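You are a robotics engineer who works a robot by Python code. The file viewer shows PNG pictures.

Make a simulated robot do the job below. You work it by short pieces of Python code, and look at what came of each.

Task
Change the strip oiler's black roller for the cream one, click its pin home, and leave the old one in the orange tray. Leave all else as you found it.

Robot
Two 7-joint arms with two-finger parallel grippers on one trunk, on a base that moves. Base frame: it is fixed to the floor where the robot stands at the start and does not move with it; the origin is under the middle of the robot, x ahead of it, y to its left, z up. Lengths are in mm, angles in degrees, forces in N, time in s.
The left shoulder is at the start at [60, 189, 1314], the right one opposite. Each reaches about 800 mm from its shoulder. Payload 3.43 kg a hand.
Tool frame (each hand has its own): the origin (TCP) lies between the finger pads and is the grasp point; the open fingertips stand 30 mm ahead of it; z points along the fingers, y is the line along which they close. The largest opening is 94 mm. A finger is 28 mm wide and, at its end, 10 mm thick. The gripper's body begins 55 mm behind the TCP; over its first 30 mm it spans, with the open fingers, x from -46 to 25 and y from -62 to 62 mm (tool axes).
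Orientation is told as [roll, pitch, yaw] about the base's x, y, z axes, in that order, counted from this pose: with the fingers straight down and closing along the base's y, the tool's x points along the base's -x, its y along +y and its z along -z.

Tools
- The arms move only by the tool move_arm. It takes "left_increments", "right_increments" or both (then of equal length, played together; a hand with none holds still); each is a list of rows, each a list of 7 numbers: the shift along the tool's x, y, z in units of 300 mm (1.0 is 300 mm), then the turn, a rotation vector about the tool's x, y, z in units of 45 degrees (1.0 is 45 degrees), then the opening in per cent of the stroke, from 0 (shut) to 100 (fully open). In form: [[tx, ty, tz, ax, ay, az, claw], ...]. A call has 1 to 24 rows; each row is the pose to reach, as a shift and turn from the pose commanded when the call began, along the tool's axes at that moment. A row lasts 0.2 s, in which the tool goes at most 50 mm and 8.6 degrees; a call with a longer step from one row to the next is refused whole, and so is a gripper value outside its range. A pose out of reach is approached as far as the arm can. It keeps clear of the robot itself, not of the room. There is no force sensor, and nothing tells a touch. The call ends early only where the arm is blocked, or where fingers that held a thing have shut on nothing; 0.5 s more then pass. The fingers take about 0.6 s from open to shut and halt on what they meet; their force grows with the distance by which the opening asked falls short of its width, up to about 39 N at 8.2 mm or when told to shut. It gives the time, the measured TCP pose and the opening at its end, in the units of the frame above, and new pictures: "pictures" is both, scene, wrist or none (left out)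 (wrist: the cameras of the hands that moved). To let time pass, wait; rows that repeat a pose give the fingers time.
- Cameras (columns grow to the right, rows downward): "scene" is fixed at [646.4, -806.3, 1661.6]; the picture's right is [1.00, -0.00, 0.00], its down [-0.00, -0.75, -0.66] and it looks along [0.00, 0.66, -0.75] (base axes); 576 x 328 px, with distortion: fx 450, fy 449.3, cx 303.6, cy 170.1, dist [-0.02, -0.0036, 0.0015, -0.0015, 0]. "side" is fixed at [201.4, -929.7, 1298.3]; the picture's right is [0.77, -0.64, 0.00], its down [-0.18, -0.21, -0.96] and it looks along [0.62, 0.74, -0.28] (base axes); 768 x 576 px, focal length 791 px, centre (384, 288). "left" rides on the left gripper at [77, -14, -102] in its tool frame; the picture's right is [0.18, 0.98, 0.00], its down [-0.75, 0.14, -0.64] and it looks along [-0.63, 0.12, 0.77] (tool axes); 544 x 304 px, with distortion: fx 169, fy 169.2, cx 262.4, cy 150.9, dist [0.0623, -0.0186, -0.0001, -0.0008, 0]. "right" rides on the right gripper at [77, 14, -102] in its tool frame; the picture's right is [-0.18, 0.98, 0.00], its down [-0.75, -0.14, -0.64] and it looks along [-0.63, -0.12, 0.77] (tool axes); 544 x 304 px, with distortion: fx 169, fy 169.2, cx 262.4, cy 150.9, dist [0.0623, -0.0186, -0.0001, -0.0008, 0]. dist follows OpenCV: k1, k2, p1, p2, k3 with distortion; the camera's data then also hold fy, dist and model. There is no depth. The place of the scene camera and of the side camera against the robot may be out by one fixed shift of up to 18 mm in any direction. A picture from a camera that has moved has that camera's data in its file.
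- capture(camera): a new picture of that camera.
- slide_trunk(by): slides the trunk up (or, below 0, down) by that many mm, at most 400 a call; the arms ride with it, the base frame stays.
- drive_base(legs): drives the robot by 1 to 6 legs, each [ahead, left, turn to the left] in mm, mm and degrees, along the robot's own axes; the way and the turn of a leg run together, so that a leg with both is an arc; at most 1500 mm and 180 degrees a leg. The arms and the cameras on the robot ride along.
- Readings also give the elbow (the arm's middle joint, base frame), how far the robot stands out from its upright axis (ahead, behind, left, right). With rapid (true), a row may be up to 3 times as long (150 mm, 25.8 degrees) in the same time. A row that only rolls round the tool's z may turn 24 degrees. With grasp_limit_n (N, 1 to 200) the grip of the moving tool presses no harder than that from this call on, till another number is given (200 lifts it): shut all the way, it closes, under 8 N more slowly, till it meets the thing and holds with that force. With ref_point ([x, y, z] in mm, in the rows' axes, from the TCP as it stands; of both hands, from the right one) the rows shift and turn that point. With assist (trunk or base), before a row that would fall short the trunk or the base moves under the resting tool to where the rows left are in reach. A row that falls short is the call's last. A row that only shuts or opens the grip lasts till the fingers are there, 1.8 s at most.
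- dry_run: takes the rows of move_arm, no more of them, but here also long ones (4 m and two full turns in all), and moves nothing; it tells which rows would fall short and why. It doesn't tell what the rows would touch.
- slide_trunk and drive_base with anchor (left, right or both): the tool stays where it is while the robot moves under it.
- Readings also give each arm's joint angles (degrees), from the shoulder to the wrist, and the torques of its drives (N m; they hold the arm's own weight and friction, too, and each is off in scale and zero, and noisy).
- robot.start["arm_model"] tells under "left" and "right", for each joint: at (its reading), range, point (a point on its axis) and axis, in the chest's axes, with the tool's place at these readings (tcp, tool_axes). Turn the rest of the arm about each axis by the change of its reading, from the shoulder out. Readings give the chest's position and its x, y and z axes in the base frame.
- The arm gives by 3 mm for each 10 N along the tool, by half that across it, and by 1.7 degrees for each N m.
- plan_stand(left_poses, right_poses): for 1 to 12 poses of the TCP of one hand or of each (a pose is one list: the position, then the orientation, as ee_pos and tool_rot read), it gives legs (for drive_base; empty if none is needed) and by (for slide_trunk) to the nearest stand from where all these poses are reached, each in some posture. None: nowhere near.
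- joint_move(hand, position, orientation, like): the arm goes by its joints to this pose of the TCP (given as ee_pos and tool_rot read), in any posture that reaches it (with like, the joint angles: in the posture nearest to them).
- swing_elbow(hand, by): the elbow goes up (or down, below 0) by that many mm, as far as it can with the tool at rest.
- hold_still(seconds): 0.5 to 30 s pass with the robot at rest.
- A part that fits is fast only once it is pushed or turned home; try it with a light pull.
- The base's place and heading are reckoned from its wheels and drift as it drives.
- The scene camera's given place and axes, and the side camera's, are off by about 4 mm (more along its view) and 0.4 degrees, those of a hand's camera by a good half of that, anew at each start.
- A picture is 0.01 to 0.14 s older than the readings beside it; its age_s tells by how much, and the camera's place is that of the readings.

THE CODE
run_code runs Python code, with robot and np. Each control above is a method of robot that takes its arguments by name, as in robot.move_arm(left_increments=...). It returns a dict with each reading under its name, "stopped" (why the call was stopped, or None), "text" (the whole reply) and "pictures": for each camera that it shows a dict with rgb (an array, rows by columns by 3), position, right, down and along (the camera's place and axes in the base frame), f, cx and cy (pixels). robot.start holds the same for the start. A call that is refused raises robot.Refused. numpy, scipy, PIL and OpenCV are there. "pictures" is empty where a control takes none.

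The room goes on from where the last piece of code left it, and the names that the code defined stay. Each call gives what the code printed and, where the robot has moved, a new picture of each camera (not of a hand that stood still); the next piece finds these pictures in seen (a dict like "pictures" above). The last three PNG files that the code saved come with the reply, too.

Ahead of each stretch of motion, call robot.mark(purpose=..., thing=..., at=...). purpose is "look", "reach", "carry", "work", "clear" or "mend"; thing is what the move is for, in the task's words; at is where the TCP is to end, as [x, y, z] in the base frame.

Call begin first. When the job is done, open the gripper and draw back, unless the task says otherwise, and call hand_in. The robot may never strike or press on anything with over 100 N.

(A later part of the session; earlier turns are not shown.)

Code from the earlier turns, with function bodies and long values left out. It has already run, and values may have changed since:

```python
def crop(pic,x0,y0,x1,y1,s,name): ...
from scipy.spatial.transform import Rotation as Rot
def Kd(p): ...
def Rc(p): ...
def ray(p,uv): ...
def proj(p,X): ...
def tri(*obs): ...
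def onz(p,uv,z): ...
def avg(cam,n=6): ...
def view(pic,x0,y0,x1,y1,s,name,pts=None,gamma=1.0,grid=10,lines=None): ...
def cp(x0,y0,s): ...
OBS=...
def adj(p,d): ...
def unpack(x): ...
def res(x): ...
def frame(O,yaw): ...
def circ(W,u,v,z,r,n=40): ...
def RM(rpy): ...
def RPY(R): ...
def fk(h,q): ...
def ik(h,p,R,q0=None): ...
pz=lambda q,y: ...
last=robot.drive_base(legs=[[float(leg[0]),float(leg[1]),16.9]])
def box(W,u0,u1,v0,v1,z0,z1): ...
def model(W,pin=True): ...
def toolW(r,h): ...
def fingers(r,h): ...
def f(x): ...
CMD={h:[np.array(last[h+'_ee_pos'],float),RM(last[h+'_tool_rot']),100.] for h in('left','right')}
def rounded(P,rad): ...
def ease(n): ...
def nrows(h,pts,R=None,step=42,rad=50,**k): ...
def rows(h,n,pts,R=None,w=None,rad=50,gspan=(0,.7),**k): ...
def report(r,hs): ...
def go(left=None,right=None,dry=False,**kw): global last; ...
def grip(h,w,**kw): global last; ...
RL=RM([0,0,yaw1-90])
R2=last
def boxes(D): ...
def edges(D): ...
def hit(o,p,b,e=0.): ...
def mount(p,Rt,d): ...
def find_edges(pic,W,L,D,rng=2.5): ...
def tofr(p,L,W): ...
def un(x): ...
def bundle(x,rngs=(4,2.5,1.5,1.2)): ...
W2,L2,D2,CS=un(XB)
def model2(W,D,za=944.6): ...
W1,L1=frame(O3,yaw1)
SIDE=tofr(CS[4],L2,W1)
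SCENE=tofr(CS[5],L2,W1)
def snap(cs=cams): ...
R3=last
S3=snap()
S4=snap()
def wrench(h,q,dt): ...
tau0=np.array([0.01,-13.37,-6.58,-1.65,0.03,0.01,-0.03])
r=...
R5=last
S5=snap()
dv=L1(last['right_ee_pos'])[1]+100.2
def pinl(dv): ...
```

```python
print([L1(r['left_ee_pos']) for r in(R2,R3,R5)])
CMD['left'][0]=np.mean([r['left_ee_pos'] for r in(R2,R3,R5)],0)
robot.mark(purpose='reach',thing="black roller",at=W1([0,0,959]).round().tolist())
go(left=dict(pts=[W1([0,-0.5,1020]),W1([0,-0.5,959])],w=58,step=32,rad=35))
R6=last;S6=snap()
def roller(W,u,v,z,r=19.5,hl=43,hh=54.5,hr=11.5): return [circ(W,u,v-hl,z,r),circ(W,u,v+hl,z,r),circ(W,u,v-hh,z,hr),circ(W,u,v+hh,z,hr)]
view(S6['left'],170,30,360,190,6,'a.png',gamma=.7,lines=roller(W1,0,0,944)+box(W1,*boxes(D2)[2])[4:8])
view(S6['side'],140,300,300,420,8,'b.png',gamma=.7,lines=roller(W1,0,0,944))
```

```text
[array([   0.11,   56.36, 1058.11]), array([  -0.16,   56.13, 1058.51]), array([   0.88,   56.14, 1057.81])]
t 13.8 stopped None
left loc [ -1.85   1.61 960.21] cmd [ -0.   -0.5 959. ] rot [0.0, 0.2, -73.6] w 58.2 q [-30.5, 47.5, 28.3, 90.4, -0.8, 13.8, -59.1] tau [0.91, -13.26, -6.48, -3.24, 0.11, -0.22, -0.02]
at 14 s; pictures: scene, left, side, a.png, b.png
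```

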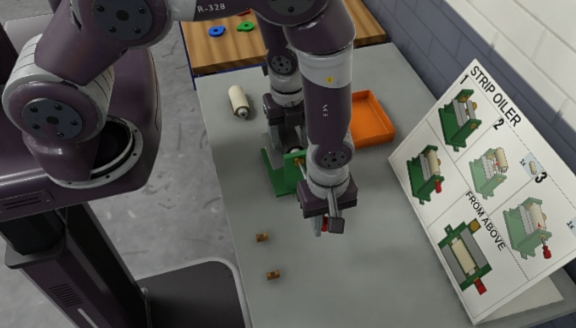

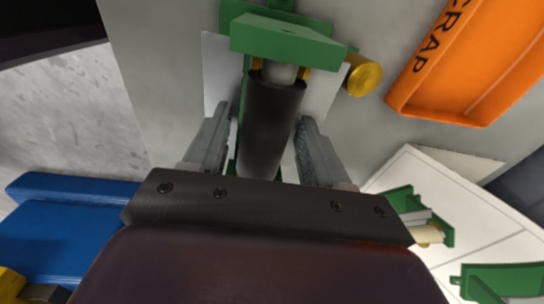

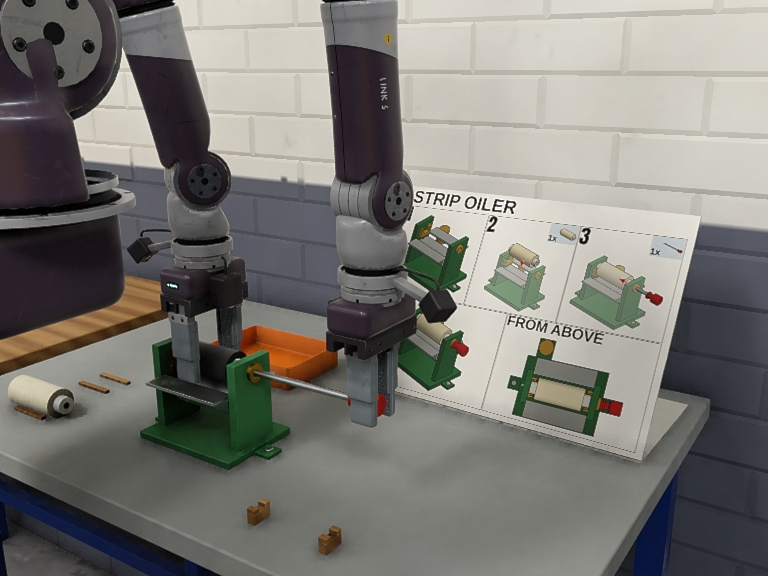

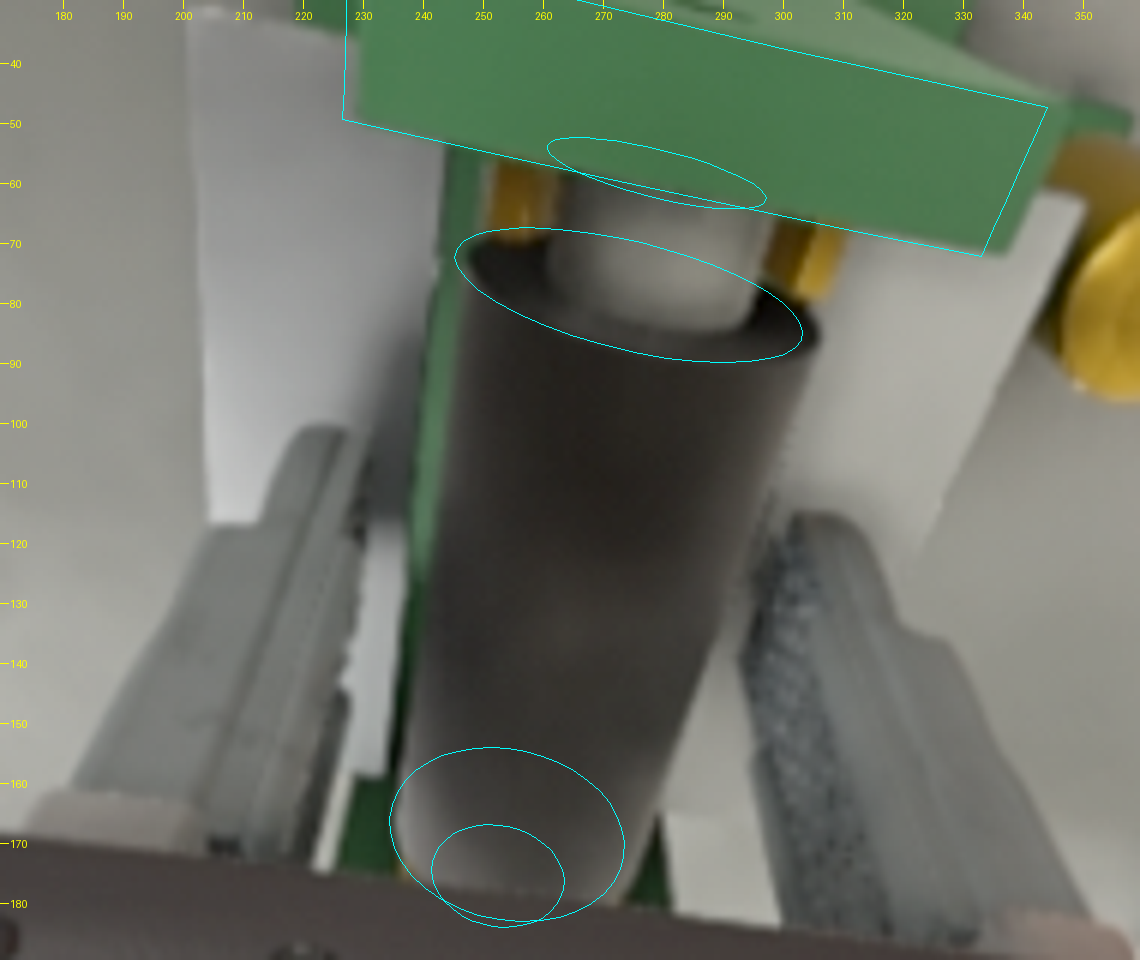

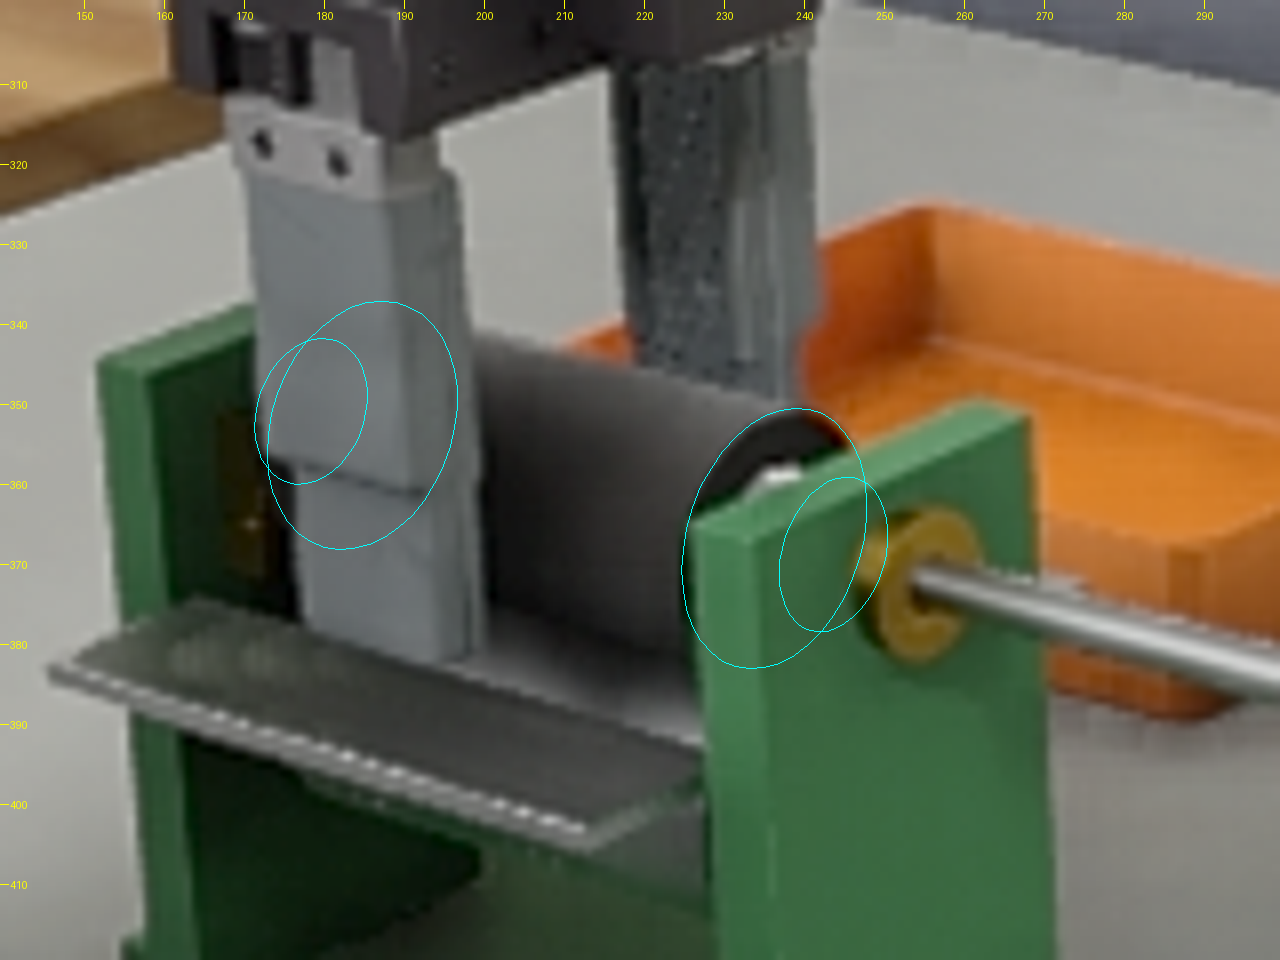

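```python
CMD['left'][0]=W1([-1.7,1.5,960])
go(left=dict(pts=[W1([0.5,1.2,959.5])],w=0))
R7=last;S7=snap()
view(S7['left'],170,10,360,190,6,'a.png',gamma=.7,lines=roller(W1,0,0,944)+box(W1,*boxes(D2)[2])[4:8])
report(last,['right'])
```

```text
t 14.7 stopped None
left loc [  0.16   1.02 959.71] cmd [  0.5   1.2 959.5] rot [-0.4, 0.3, -73.6] w 37.6 q [-30.3, 47.9, 27.9, 89.9, -0.3, 14.7, -59.6] tau [0.97, -14.86, -7.83, -4.32, 0.03, -0.88, 0.0]
t 14.7 stopped None
right loc [  -0.54 -234.47  958.21] cmd [  -0.7 -234.5  958. ] rot [0.1, -0.2, 106.2] w 22.5 q [8.7, 43.4, 31.5, 99.8, 1.8, 5.3, -99.9] tau [0.25, -12.9, -6.97, -2.04, 0.06, 0.11, -0.07]
at 15 s; pictures: scene, left, side, a.png
```

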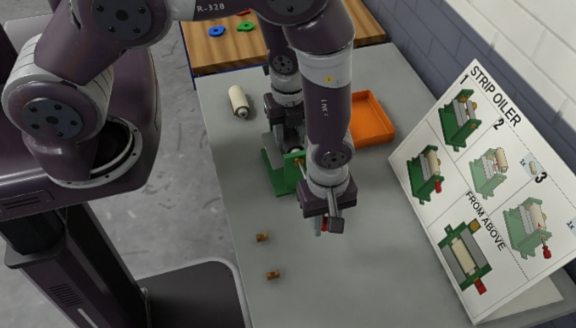

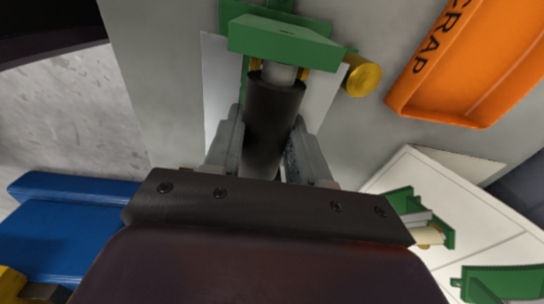

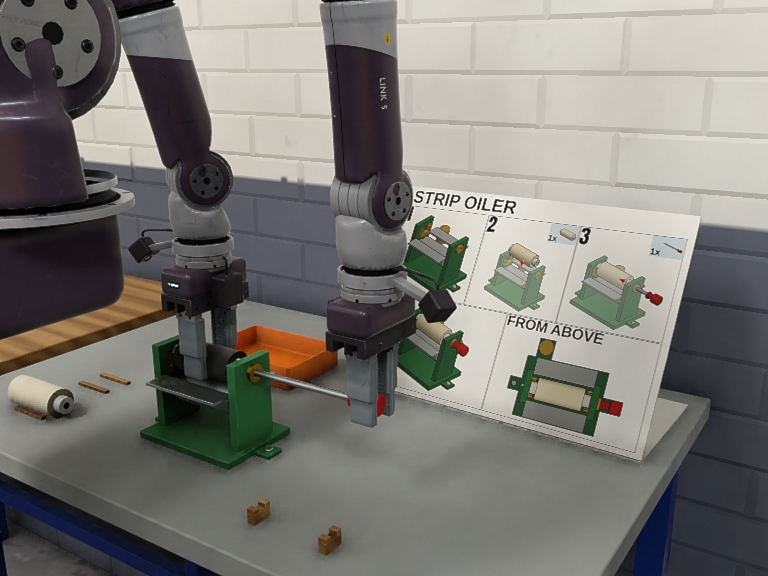

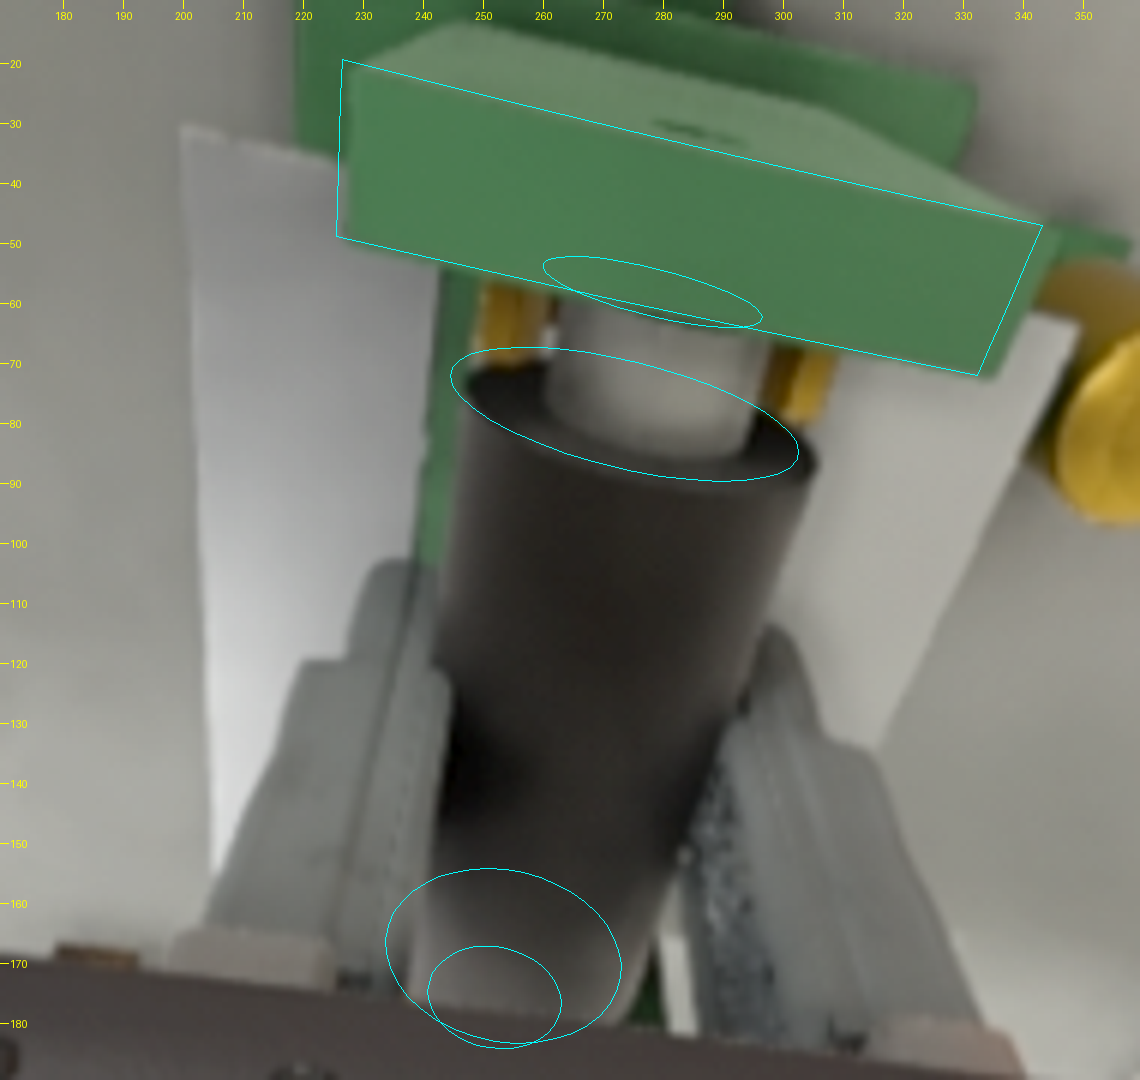

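```python
a=cp(150,320,7);b=cp(310,80,9)
print('floor corner',L1(tri((SIDE,a(747,157)),(SCENE,b(517,170)))[0]))
for s,c in [((742,38),(535,90)),((1312,170),(770,462)),((975,342),(375,548))]:print(L1(tri((SIDE,a(*s)),(SCENE,b(*c)))[0]))
print('cup',L1(tri((S7['left'],(365,78)),(SCENE,(315,127.5)),(S5['left'],(311,97)))[0]))
print('cream hole',L1(tri((SIDE,OBS['hole']['side']),(SCENE,OBS['hole']['scene']))[0]))
spec=dict(left=dict(pts=[W1([0,1.2,1025]),W1([203,97,1000]),W1([205,97,905])],step=36,rad=42))
go(**spec,dry=True)
cpz=np.array(last['chest position']);cax=np.array(last['chest axes'])
for q in([203,97,990],[205,97,882]):print(ik('left',cax@(W1(q)-cpz),cax@RL,last['left_joint angles']))
```

```text
floor corner [265.32 170.64 851.61]
[269.43 174.02 878.81]
[269.99  10.47 878.51]
[156.15  10.98 877.71]
cup [ 76.31  46.14 912.91]
cream hole [-71.54 193.84 864.11]
12 every row is in reach
(array([-10.,  74.,   6.,  51.,   0.,  49., -80.]), np.float64(0.0))
(array([-10., 100.,  -4.,  32.,   0.,  52., -80.]), np.float64(0.0))
at 15 s; pictures: scene, side
```

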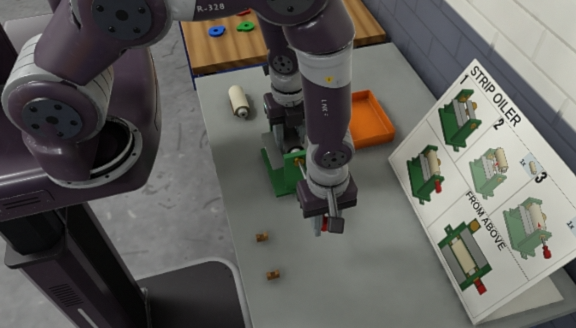

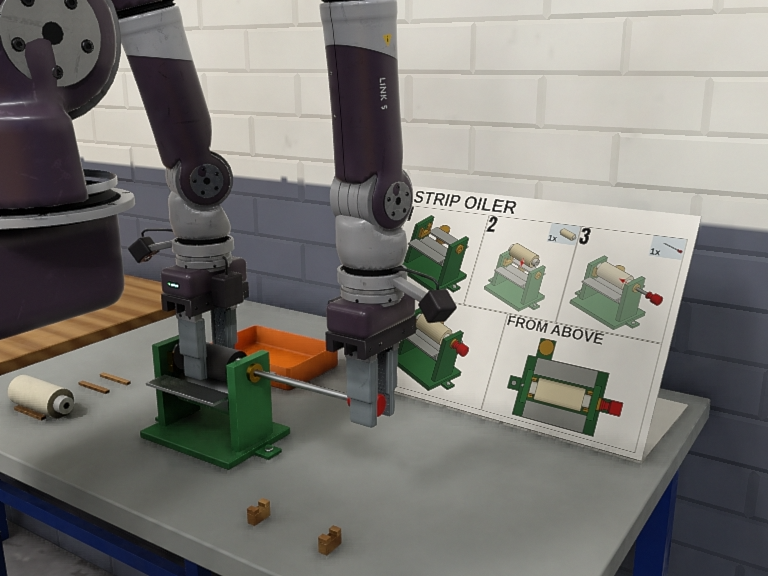

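```python
robot.mark(purpose='carry',thing="black roller",at=W1([204,95,882]).round().tolist())
go(left=dict(pts=[W1([-0.3,1.2,1036]),W1([200,95,995]),W1([204,95,896])],step=32,rad=38))
report(last,['right']);print(last['chest position'])
R8=last;S8=snap()
view(S8['left'],130,0,420,200,4,'a.png',gamma=.7,lines=box(W1,158,268,12,172,846,878))
view(S8['side'],140,290,400,430,6,'b.png',gamma=.7,lines=box(W1,158,268,12,172,846,878))
```

```text
t 18.1 stopped None
left loc [204.71  93.56 896.31] cmd [204.  95. 896.] rot [-0.1, 0.2, -73.7] w 37.6 q [-10.6, 92.2, 2.8, 35.8, -0.2, 49.2, -79.6] tau [0.6, -18.26, -8.63, -5.68, 0.03, -0.21, 0.02]
t 18.1 stopped None
right loc [  -0.52 -234.38  958.21] cmd [  -0.7 -234.5  958. ] rot [0.1, -0.2, 106.2] w 22.5 q [8.8, 43.2, 31.6, 100.0, 1.9, 5.2, -100.1] tau [0.22, -12.69, -6.89, -2.23, 0.04, 0.11, -0.05]
[234.7, -217.7, 1313.7]
at 18 s; pictures: scene, left, side, a.png, b.png
```

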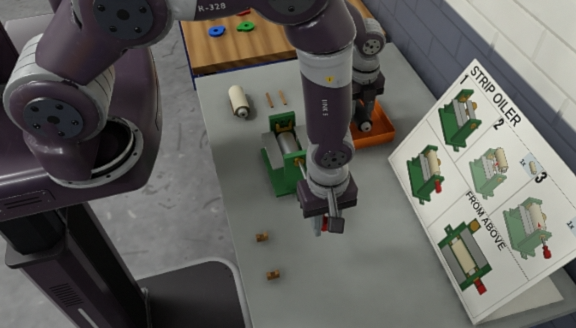

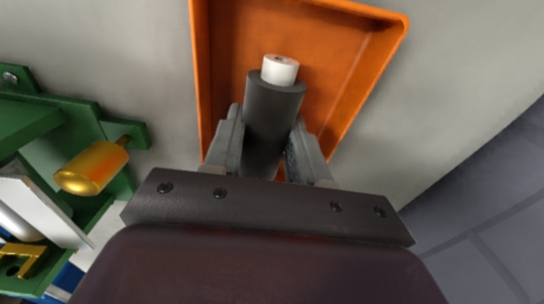

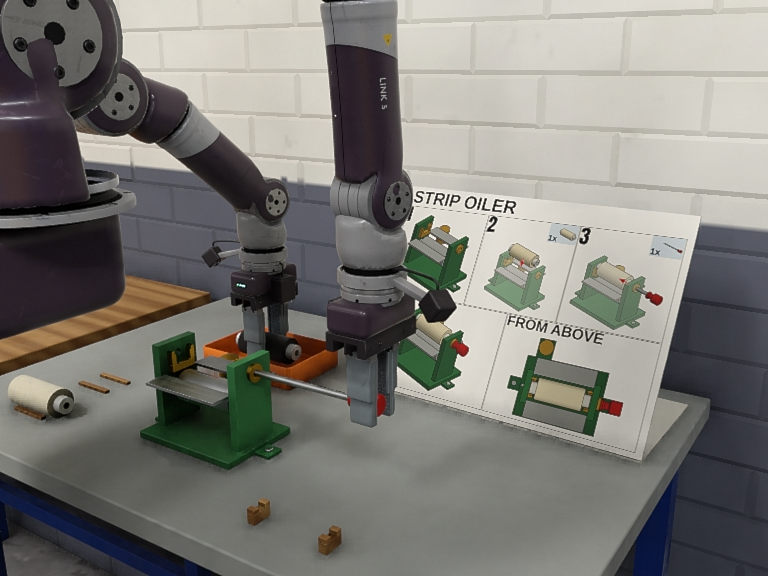

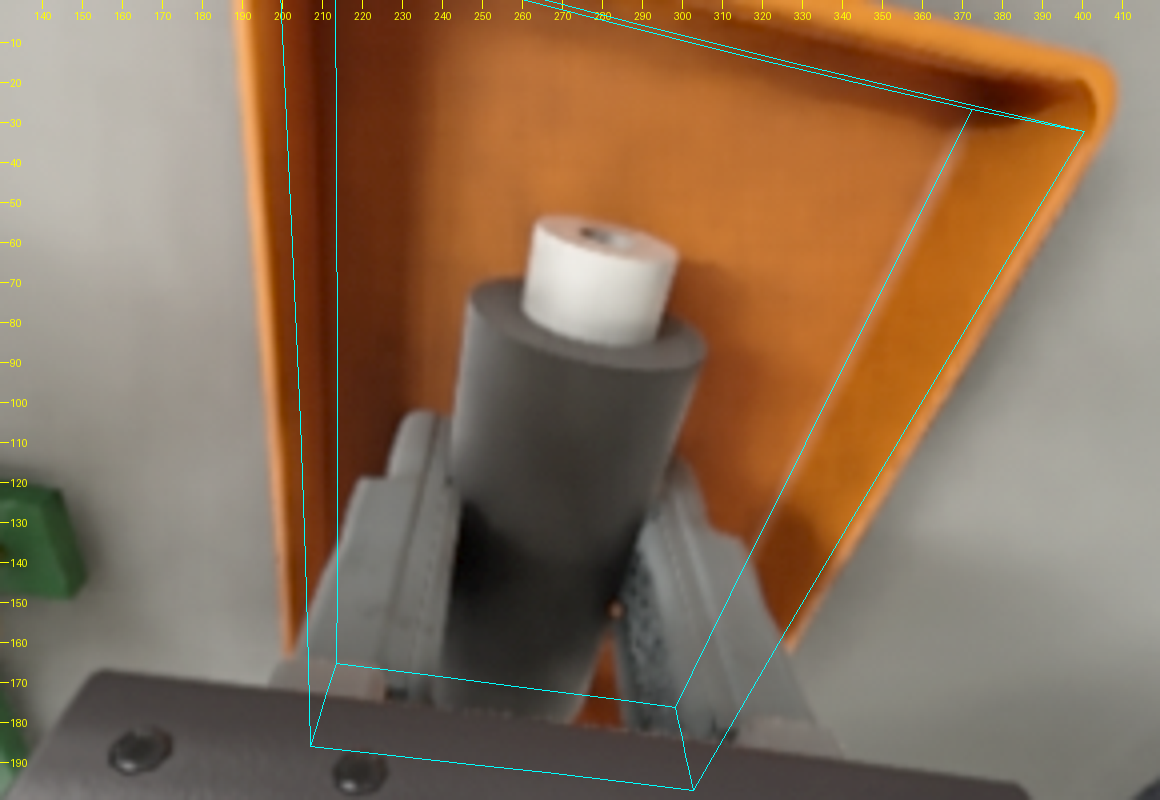

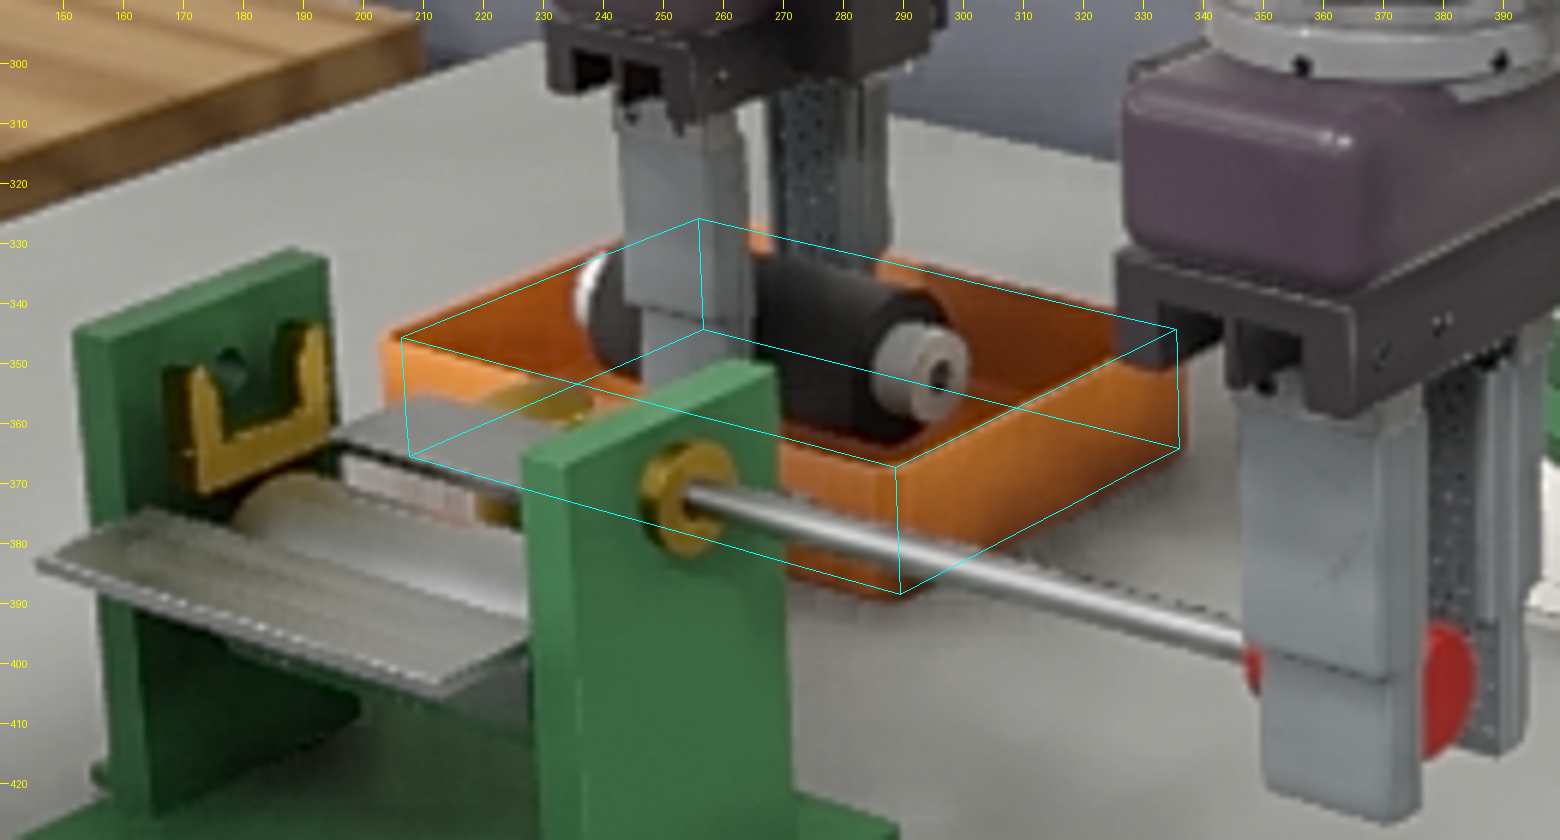

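```python
go(left=dict(pts=[W1([204,95,881.5])],step=9))
robot.mark(purpose='clear',thing="black roller",at=W1([204,95,882]).round().tolist())
grip('left',54)
robot.mark(purpose='reach',thing="cream roller",at=W1([-70.5,251,879]).round().tolist())
go(left=dict(pts=[W1([204,95,985]),W1([70,215,990]),W1([-70.5,251,975]),W1([-70.5,251,925])],w=60,step=45,rad=50,gspan=(.3,.8)))
report(last,['right'])
R9=last;S9=snap()
view(S9['left'],180,10,360,170,6,'a.png',gamma=1,lines=roller(W1,-70.5,250,863.5))
view(S9['side'],0,300,150,440,7,'b.png',gamma=.8,lines=roller(W1,-70.5,250,863.5))
view(S8['left'],180,30,360,190,6,'c.png',gamma=.8,lines=roller(W1,205.5,92,880.5))
```

```text
t 18.8 stopped None
left loc [204.08  94.58 883.61] cmd [204.   95.  881.5] rot [-0.1, 0.2, -73.7] w 37.6 q [-10.6, 96.9, 0.6, 31.6, -0.2, 50.9, -79.7] tau [0.99, -16.87, -7.45, -4.99, -0.06, -0.39, 0.03]
t 19.6 stopped None
left loc [204.48  93.11 881.71] cmd [204.   95.  881.5] rot [-0.1, 0.2, -73.7] w 53.7 q [-10.6, 97.0, 0.7, 31.6, -0.2, 50.7, -79.6] tau [0.6, -18.03, -8.3, -5.5, 0.02, -0.26, 0.05]
t 22.9 stopped None
left loc [-69.92 250.26 926.21] cmd [-70.5 251.  925. ] rot [-0.1, 0.2, -73.7] w 60.1 q [12.5, 42.0, 44.4, 101.1, 1.3, -7.5, -104.1] tau [0.52, -11.2, -4.72, -1.18, 0.05, -0.19, 0.03]
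t 22.9 stopped None
right loc [   0.57 -234.59  958.91] cmd [  -0.7 -234.5  958. ] rot [0.1, -0.1, 106.2] w 22.5 q [8.8, 42.7, 33.9, 97.8, 1.7, 5.6, -99.9] tau [0.26, -12.99, -6.84, -1.85, -0.05, -0.03, 0.02]
at 23 s; pictures: scene, left, side, a.png, b.png, c.png
```

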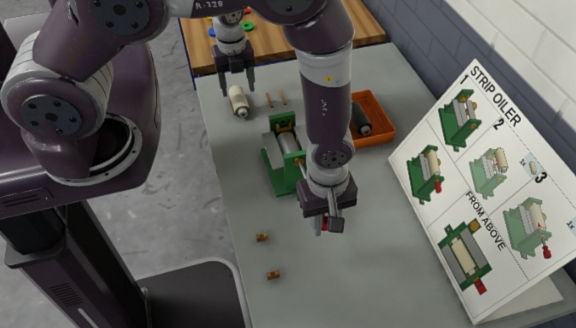

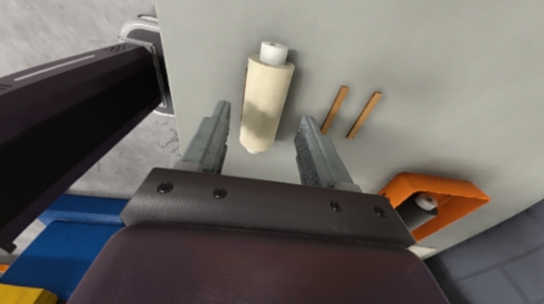

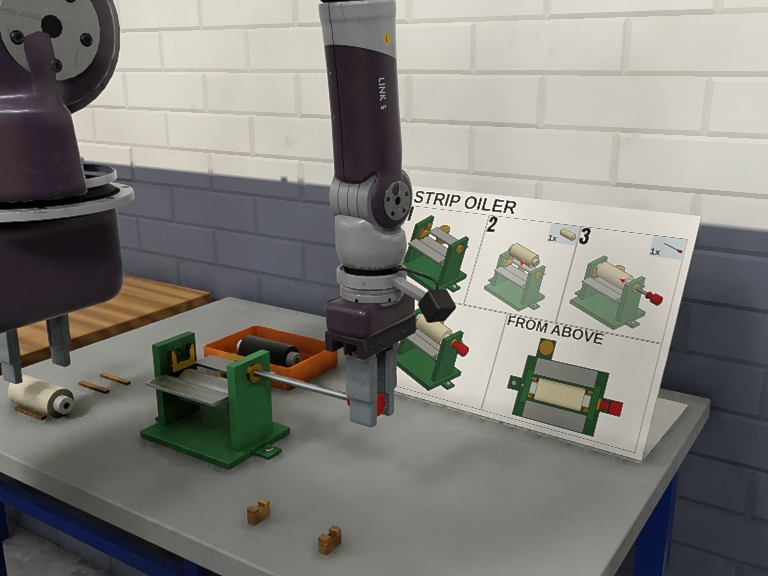

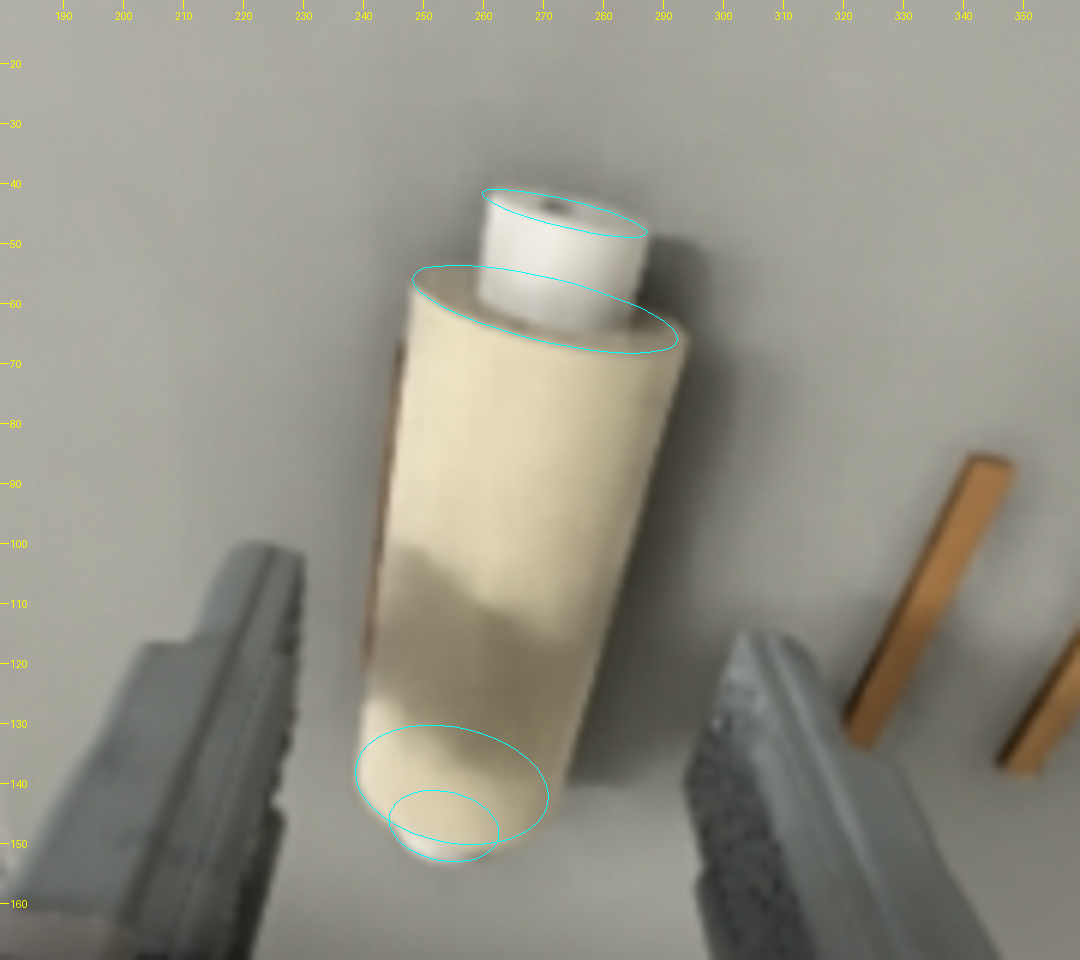

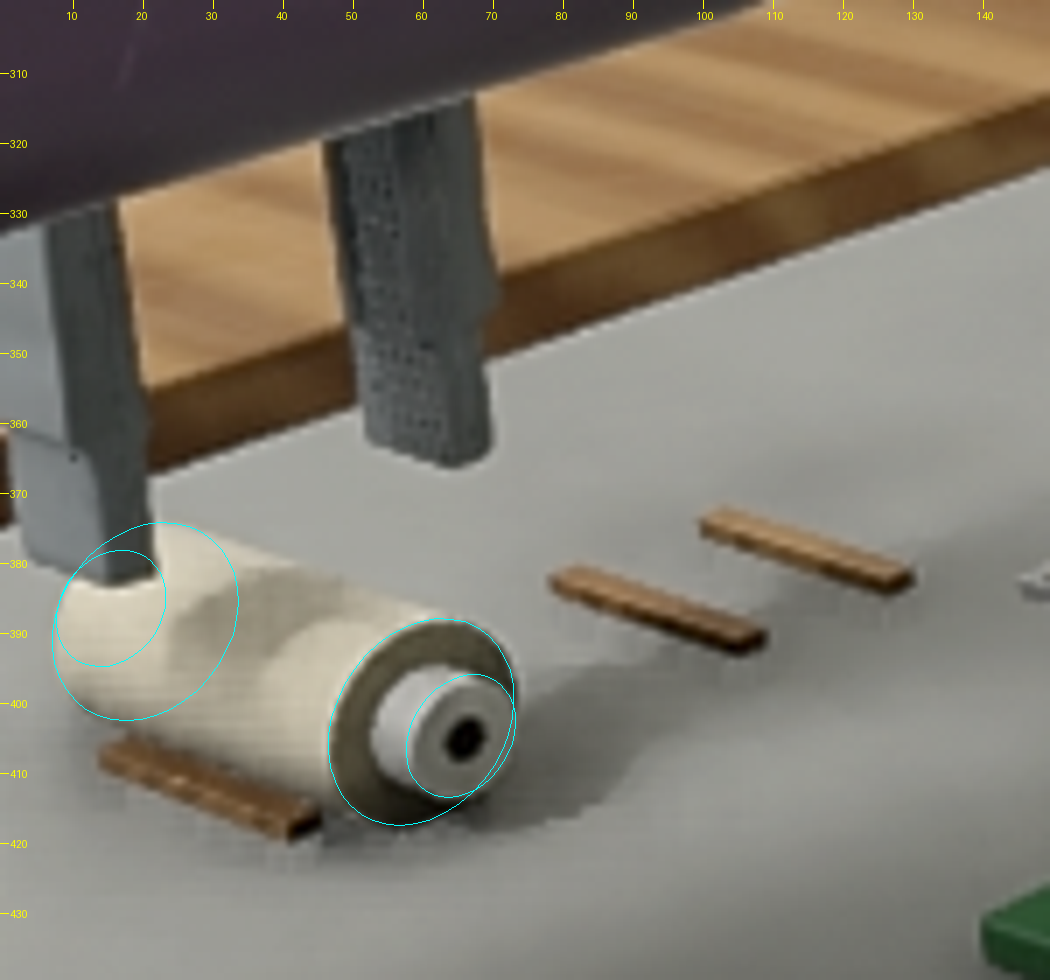

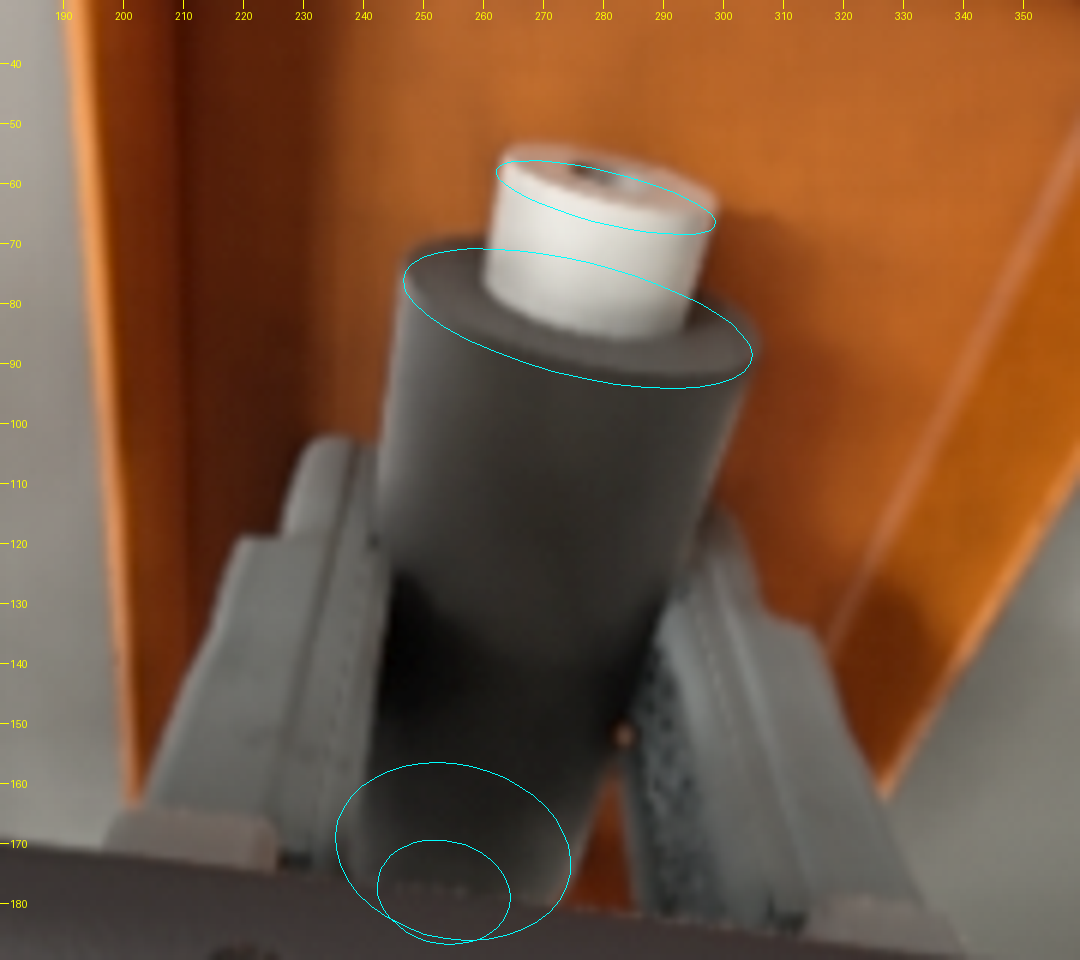

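```python
go(left=dict(pts=[W1([-70.7,250.8,881.7])],w=54,step=20))
grip('left',0)
R10=last;S10=snap()
view(S10['left'],180,30,360,190,6,'a.png',gamma=1,lines=roller(W1,-70,250,863.5,r=20))
view(S10['side'],0,300,150,440,7,'b.png',gamma=.8,lines=roller(W1,-70.5,250,863.5))
```

```text
t 24.0 stopped None
left loc [-70.62 250.36 884.41] cmd [-70.7 250.8 881.7] rot [-0.2, 0.2, -73.7] w 54.8 q [12.5, 50.6, 45.2, 93.9, 1.1, -9.6, -104.0] tau [0.51, -11.61, -3.91, -0.69, 0.04, -0.33, 0.03]
t 24.5 stopped None
left loc [-70.96 250.98 884.01] cmd [-70.7 250.8 881.7] rot [-0.2, 0.1, -73.8] w 37.8 q [12.7, 50.7, 45.1, 93.9, 1.2, -9.5, -104.2] tau [0.83, -11.55, -4.42, -0.85, 0.07, -0.16, 0.0]
at 25 s; pictures: scene, left, side, a.png, b.png
```

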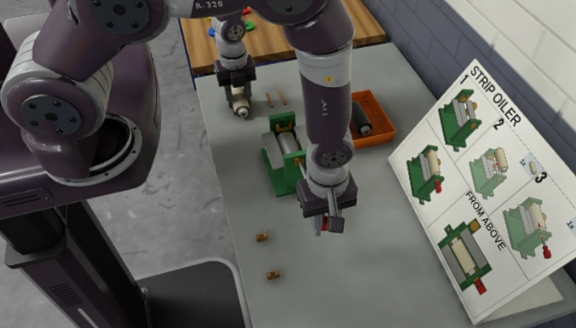

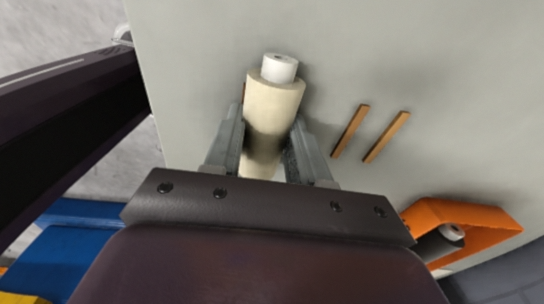

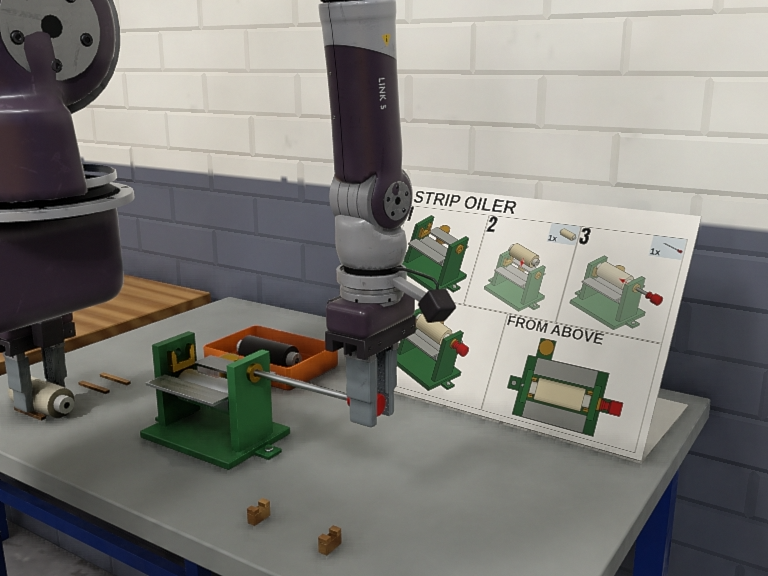

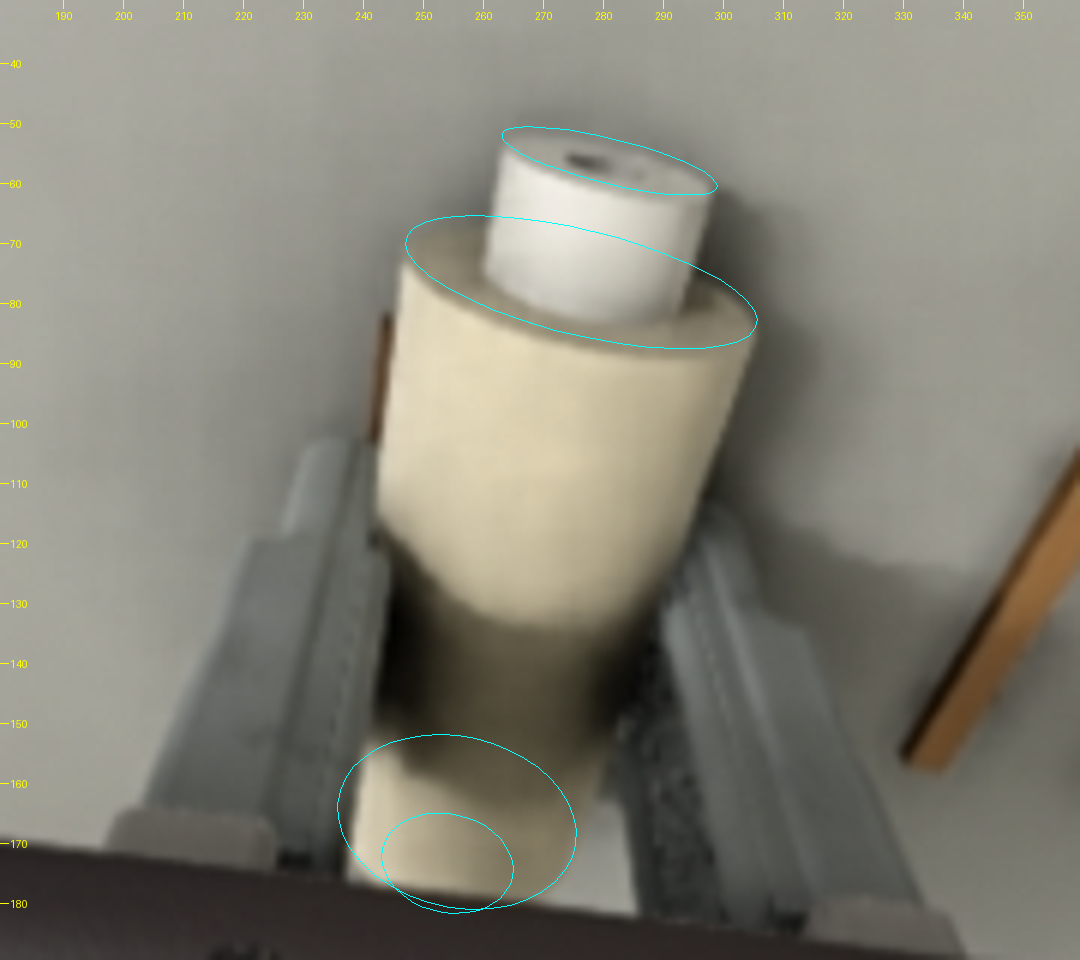

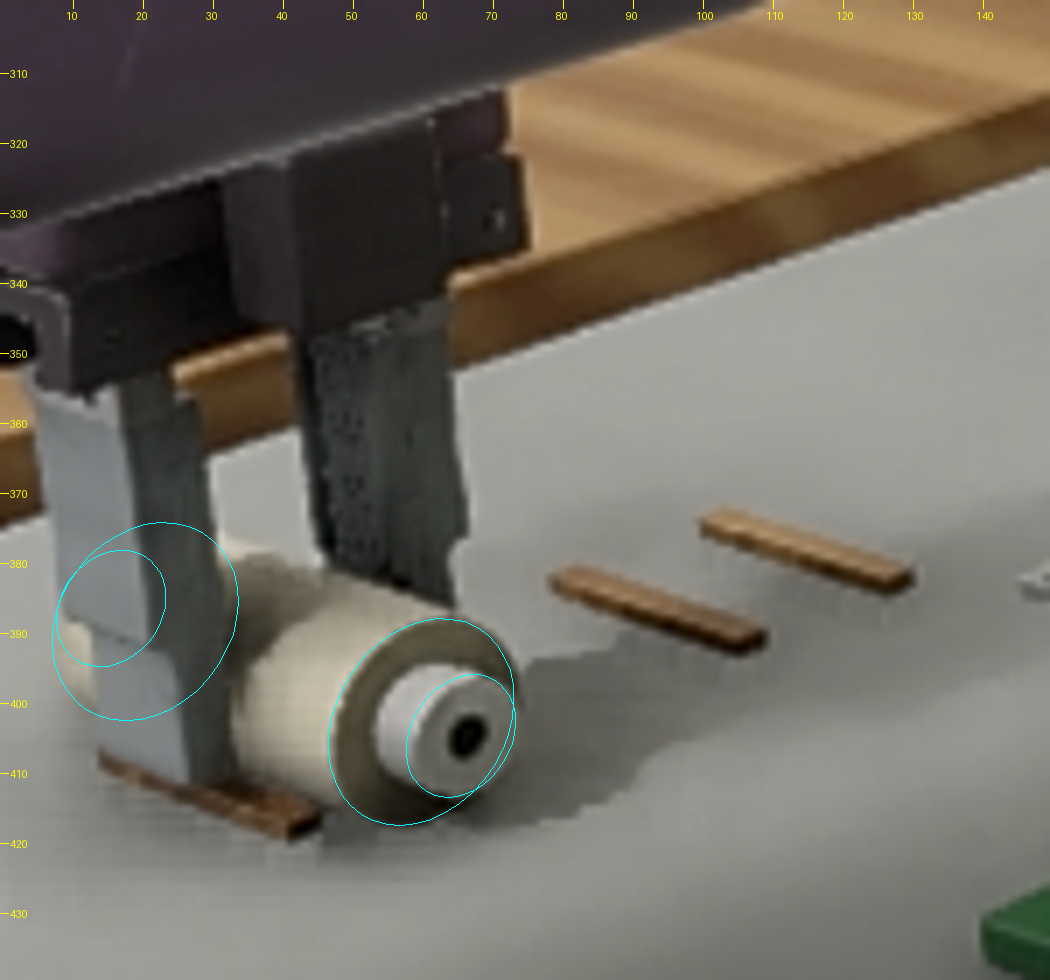

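```python
robot.mark(purpose='carry',thing="cream roller",at=W1([0,1,964]).round().tolist())
go(left=dict(pts=[W1([-70.7,250.8,945]),W1([-35,140,1035]),W1([-0.3,1.2,1035]),W1([-0.3,1.2,995])],step=40,rad=45))
report(last,['right'])
R11=last;S11=snap()
def inhand(r,dv=-1.5,dz=-20.3,du=0):
    T=toolW(r,'left');W=lambda q:T((np.array(q,float)+[du,dv,dz])[...,[1,0,2]]*[1,1,-1]);return roller(W,0,0,0,r=19.7)
tops=box(W1,*boxes(D2)[2])[4:8]+box(W1,*boxes(D2)[1])[4:8]
view(S11['left'],200,10,350,130,8,'a.png',gamma=1,lines=inhand(last,du=.8)+tops[:4])
view(S11['side'],145,295,285,390,9,'b.png',gamma=.8,lines=inhand(last)+tops)
```

```text
t 27.3 stopped None
left loc [ -1.57   0.07 995.91] cmd [ -0.3   1.2 995. ] rot [-0.1, 0.1, -73.8] w 37.8 q [-30.3, 41.9, 27.3, 93.7, 0.0, 17.1, -60.0] tau [0.75, -13.72, -6.53, -3.18, 0.06, -0.3, 0.02]
t 27.3 stopped None
right loc [   0.76 -234.65  960.01] cmd [  -0.7 -234.5  958. ] rot [0.1, -0.1, 106.2] w 22.5 q [8.8, 42.8, 32.4, 99.3, 1.9, 5.5, -100.1] tau [0.14, -12.42, -7.11, -2.09, -0.03, -0.01, 0.01]
at 27 s; pictures: scene, left, side, a.png, b.png
```

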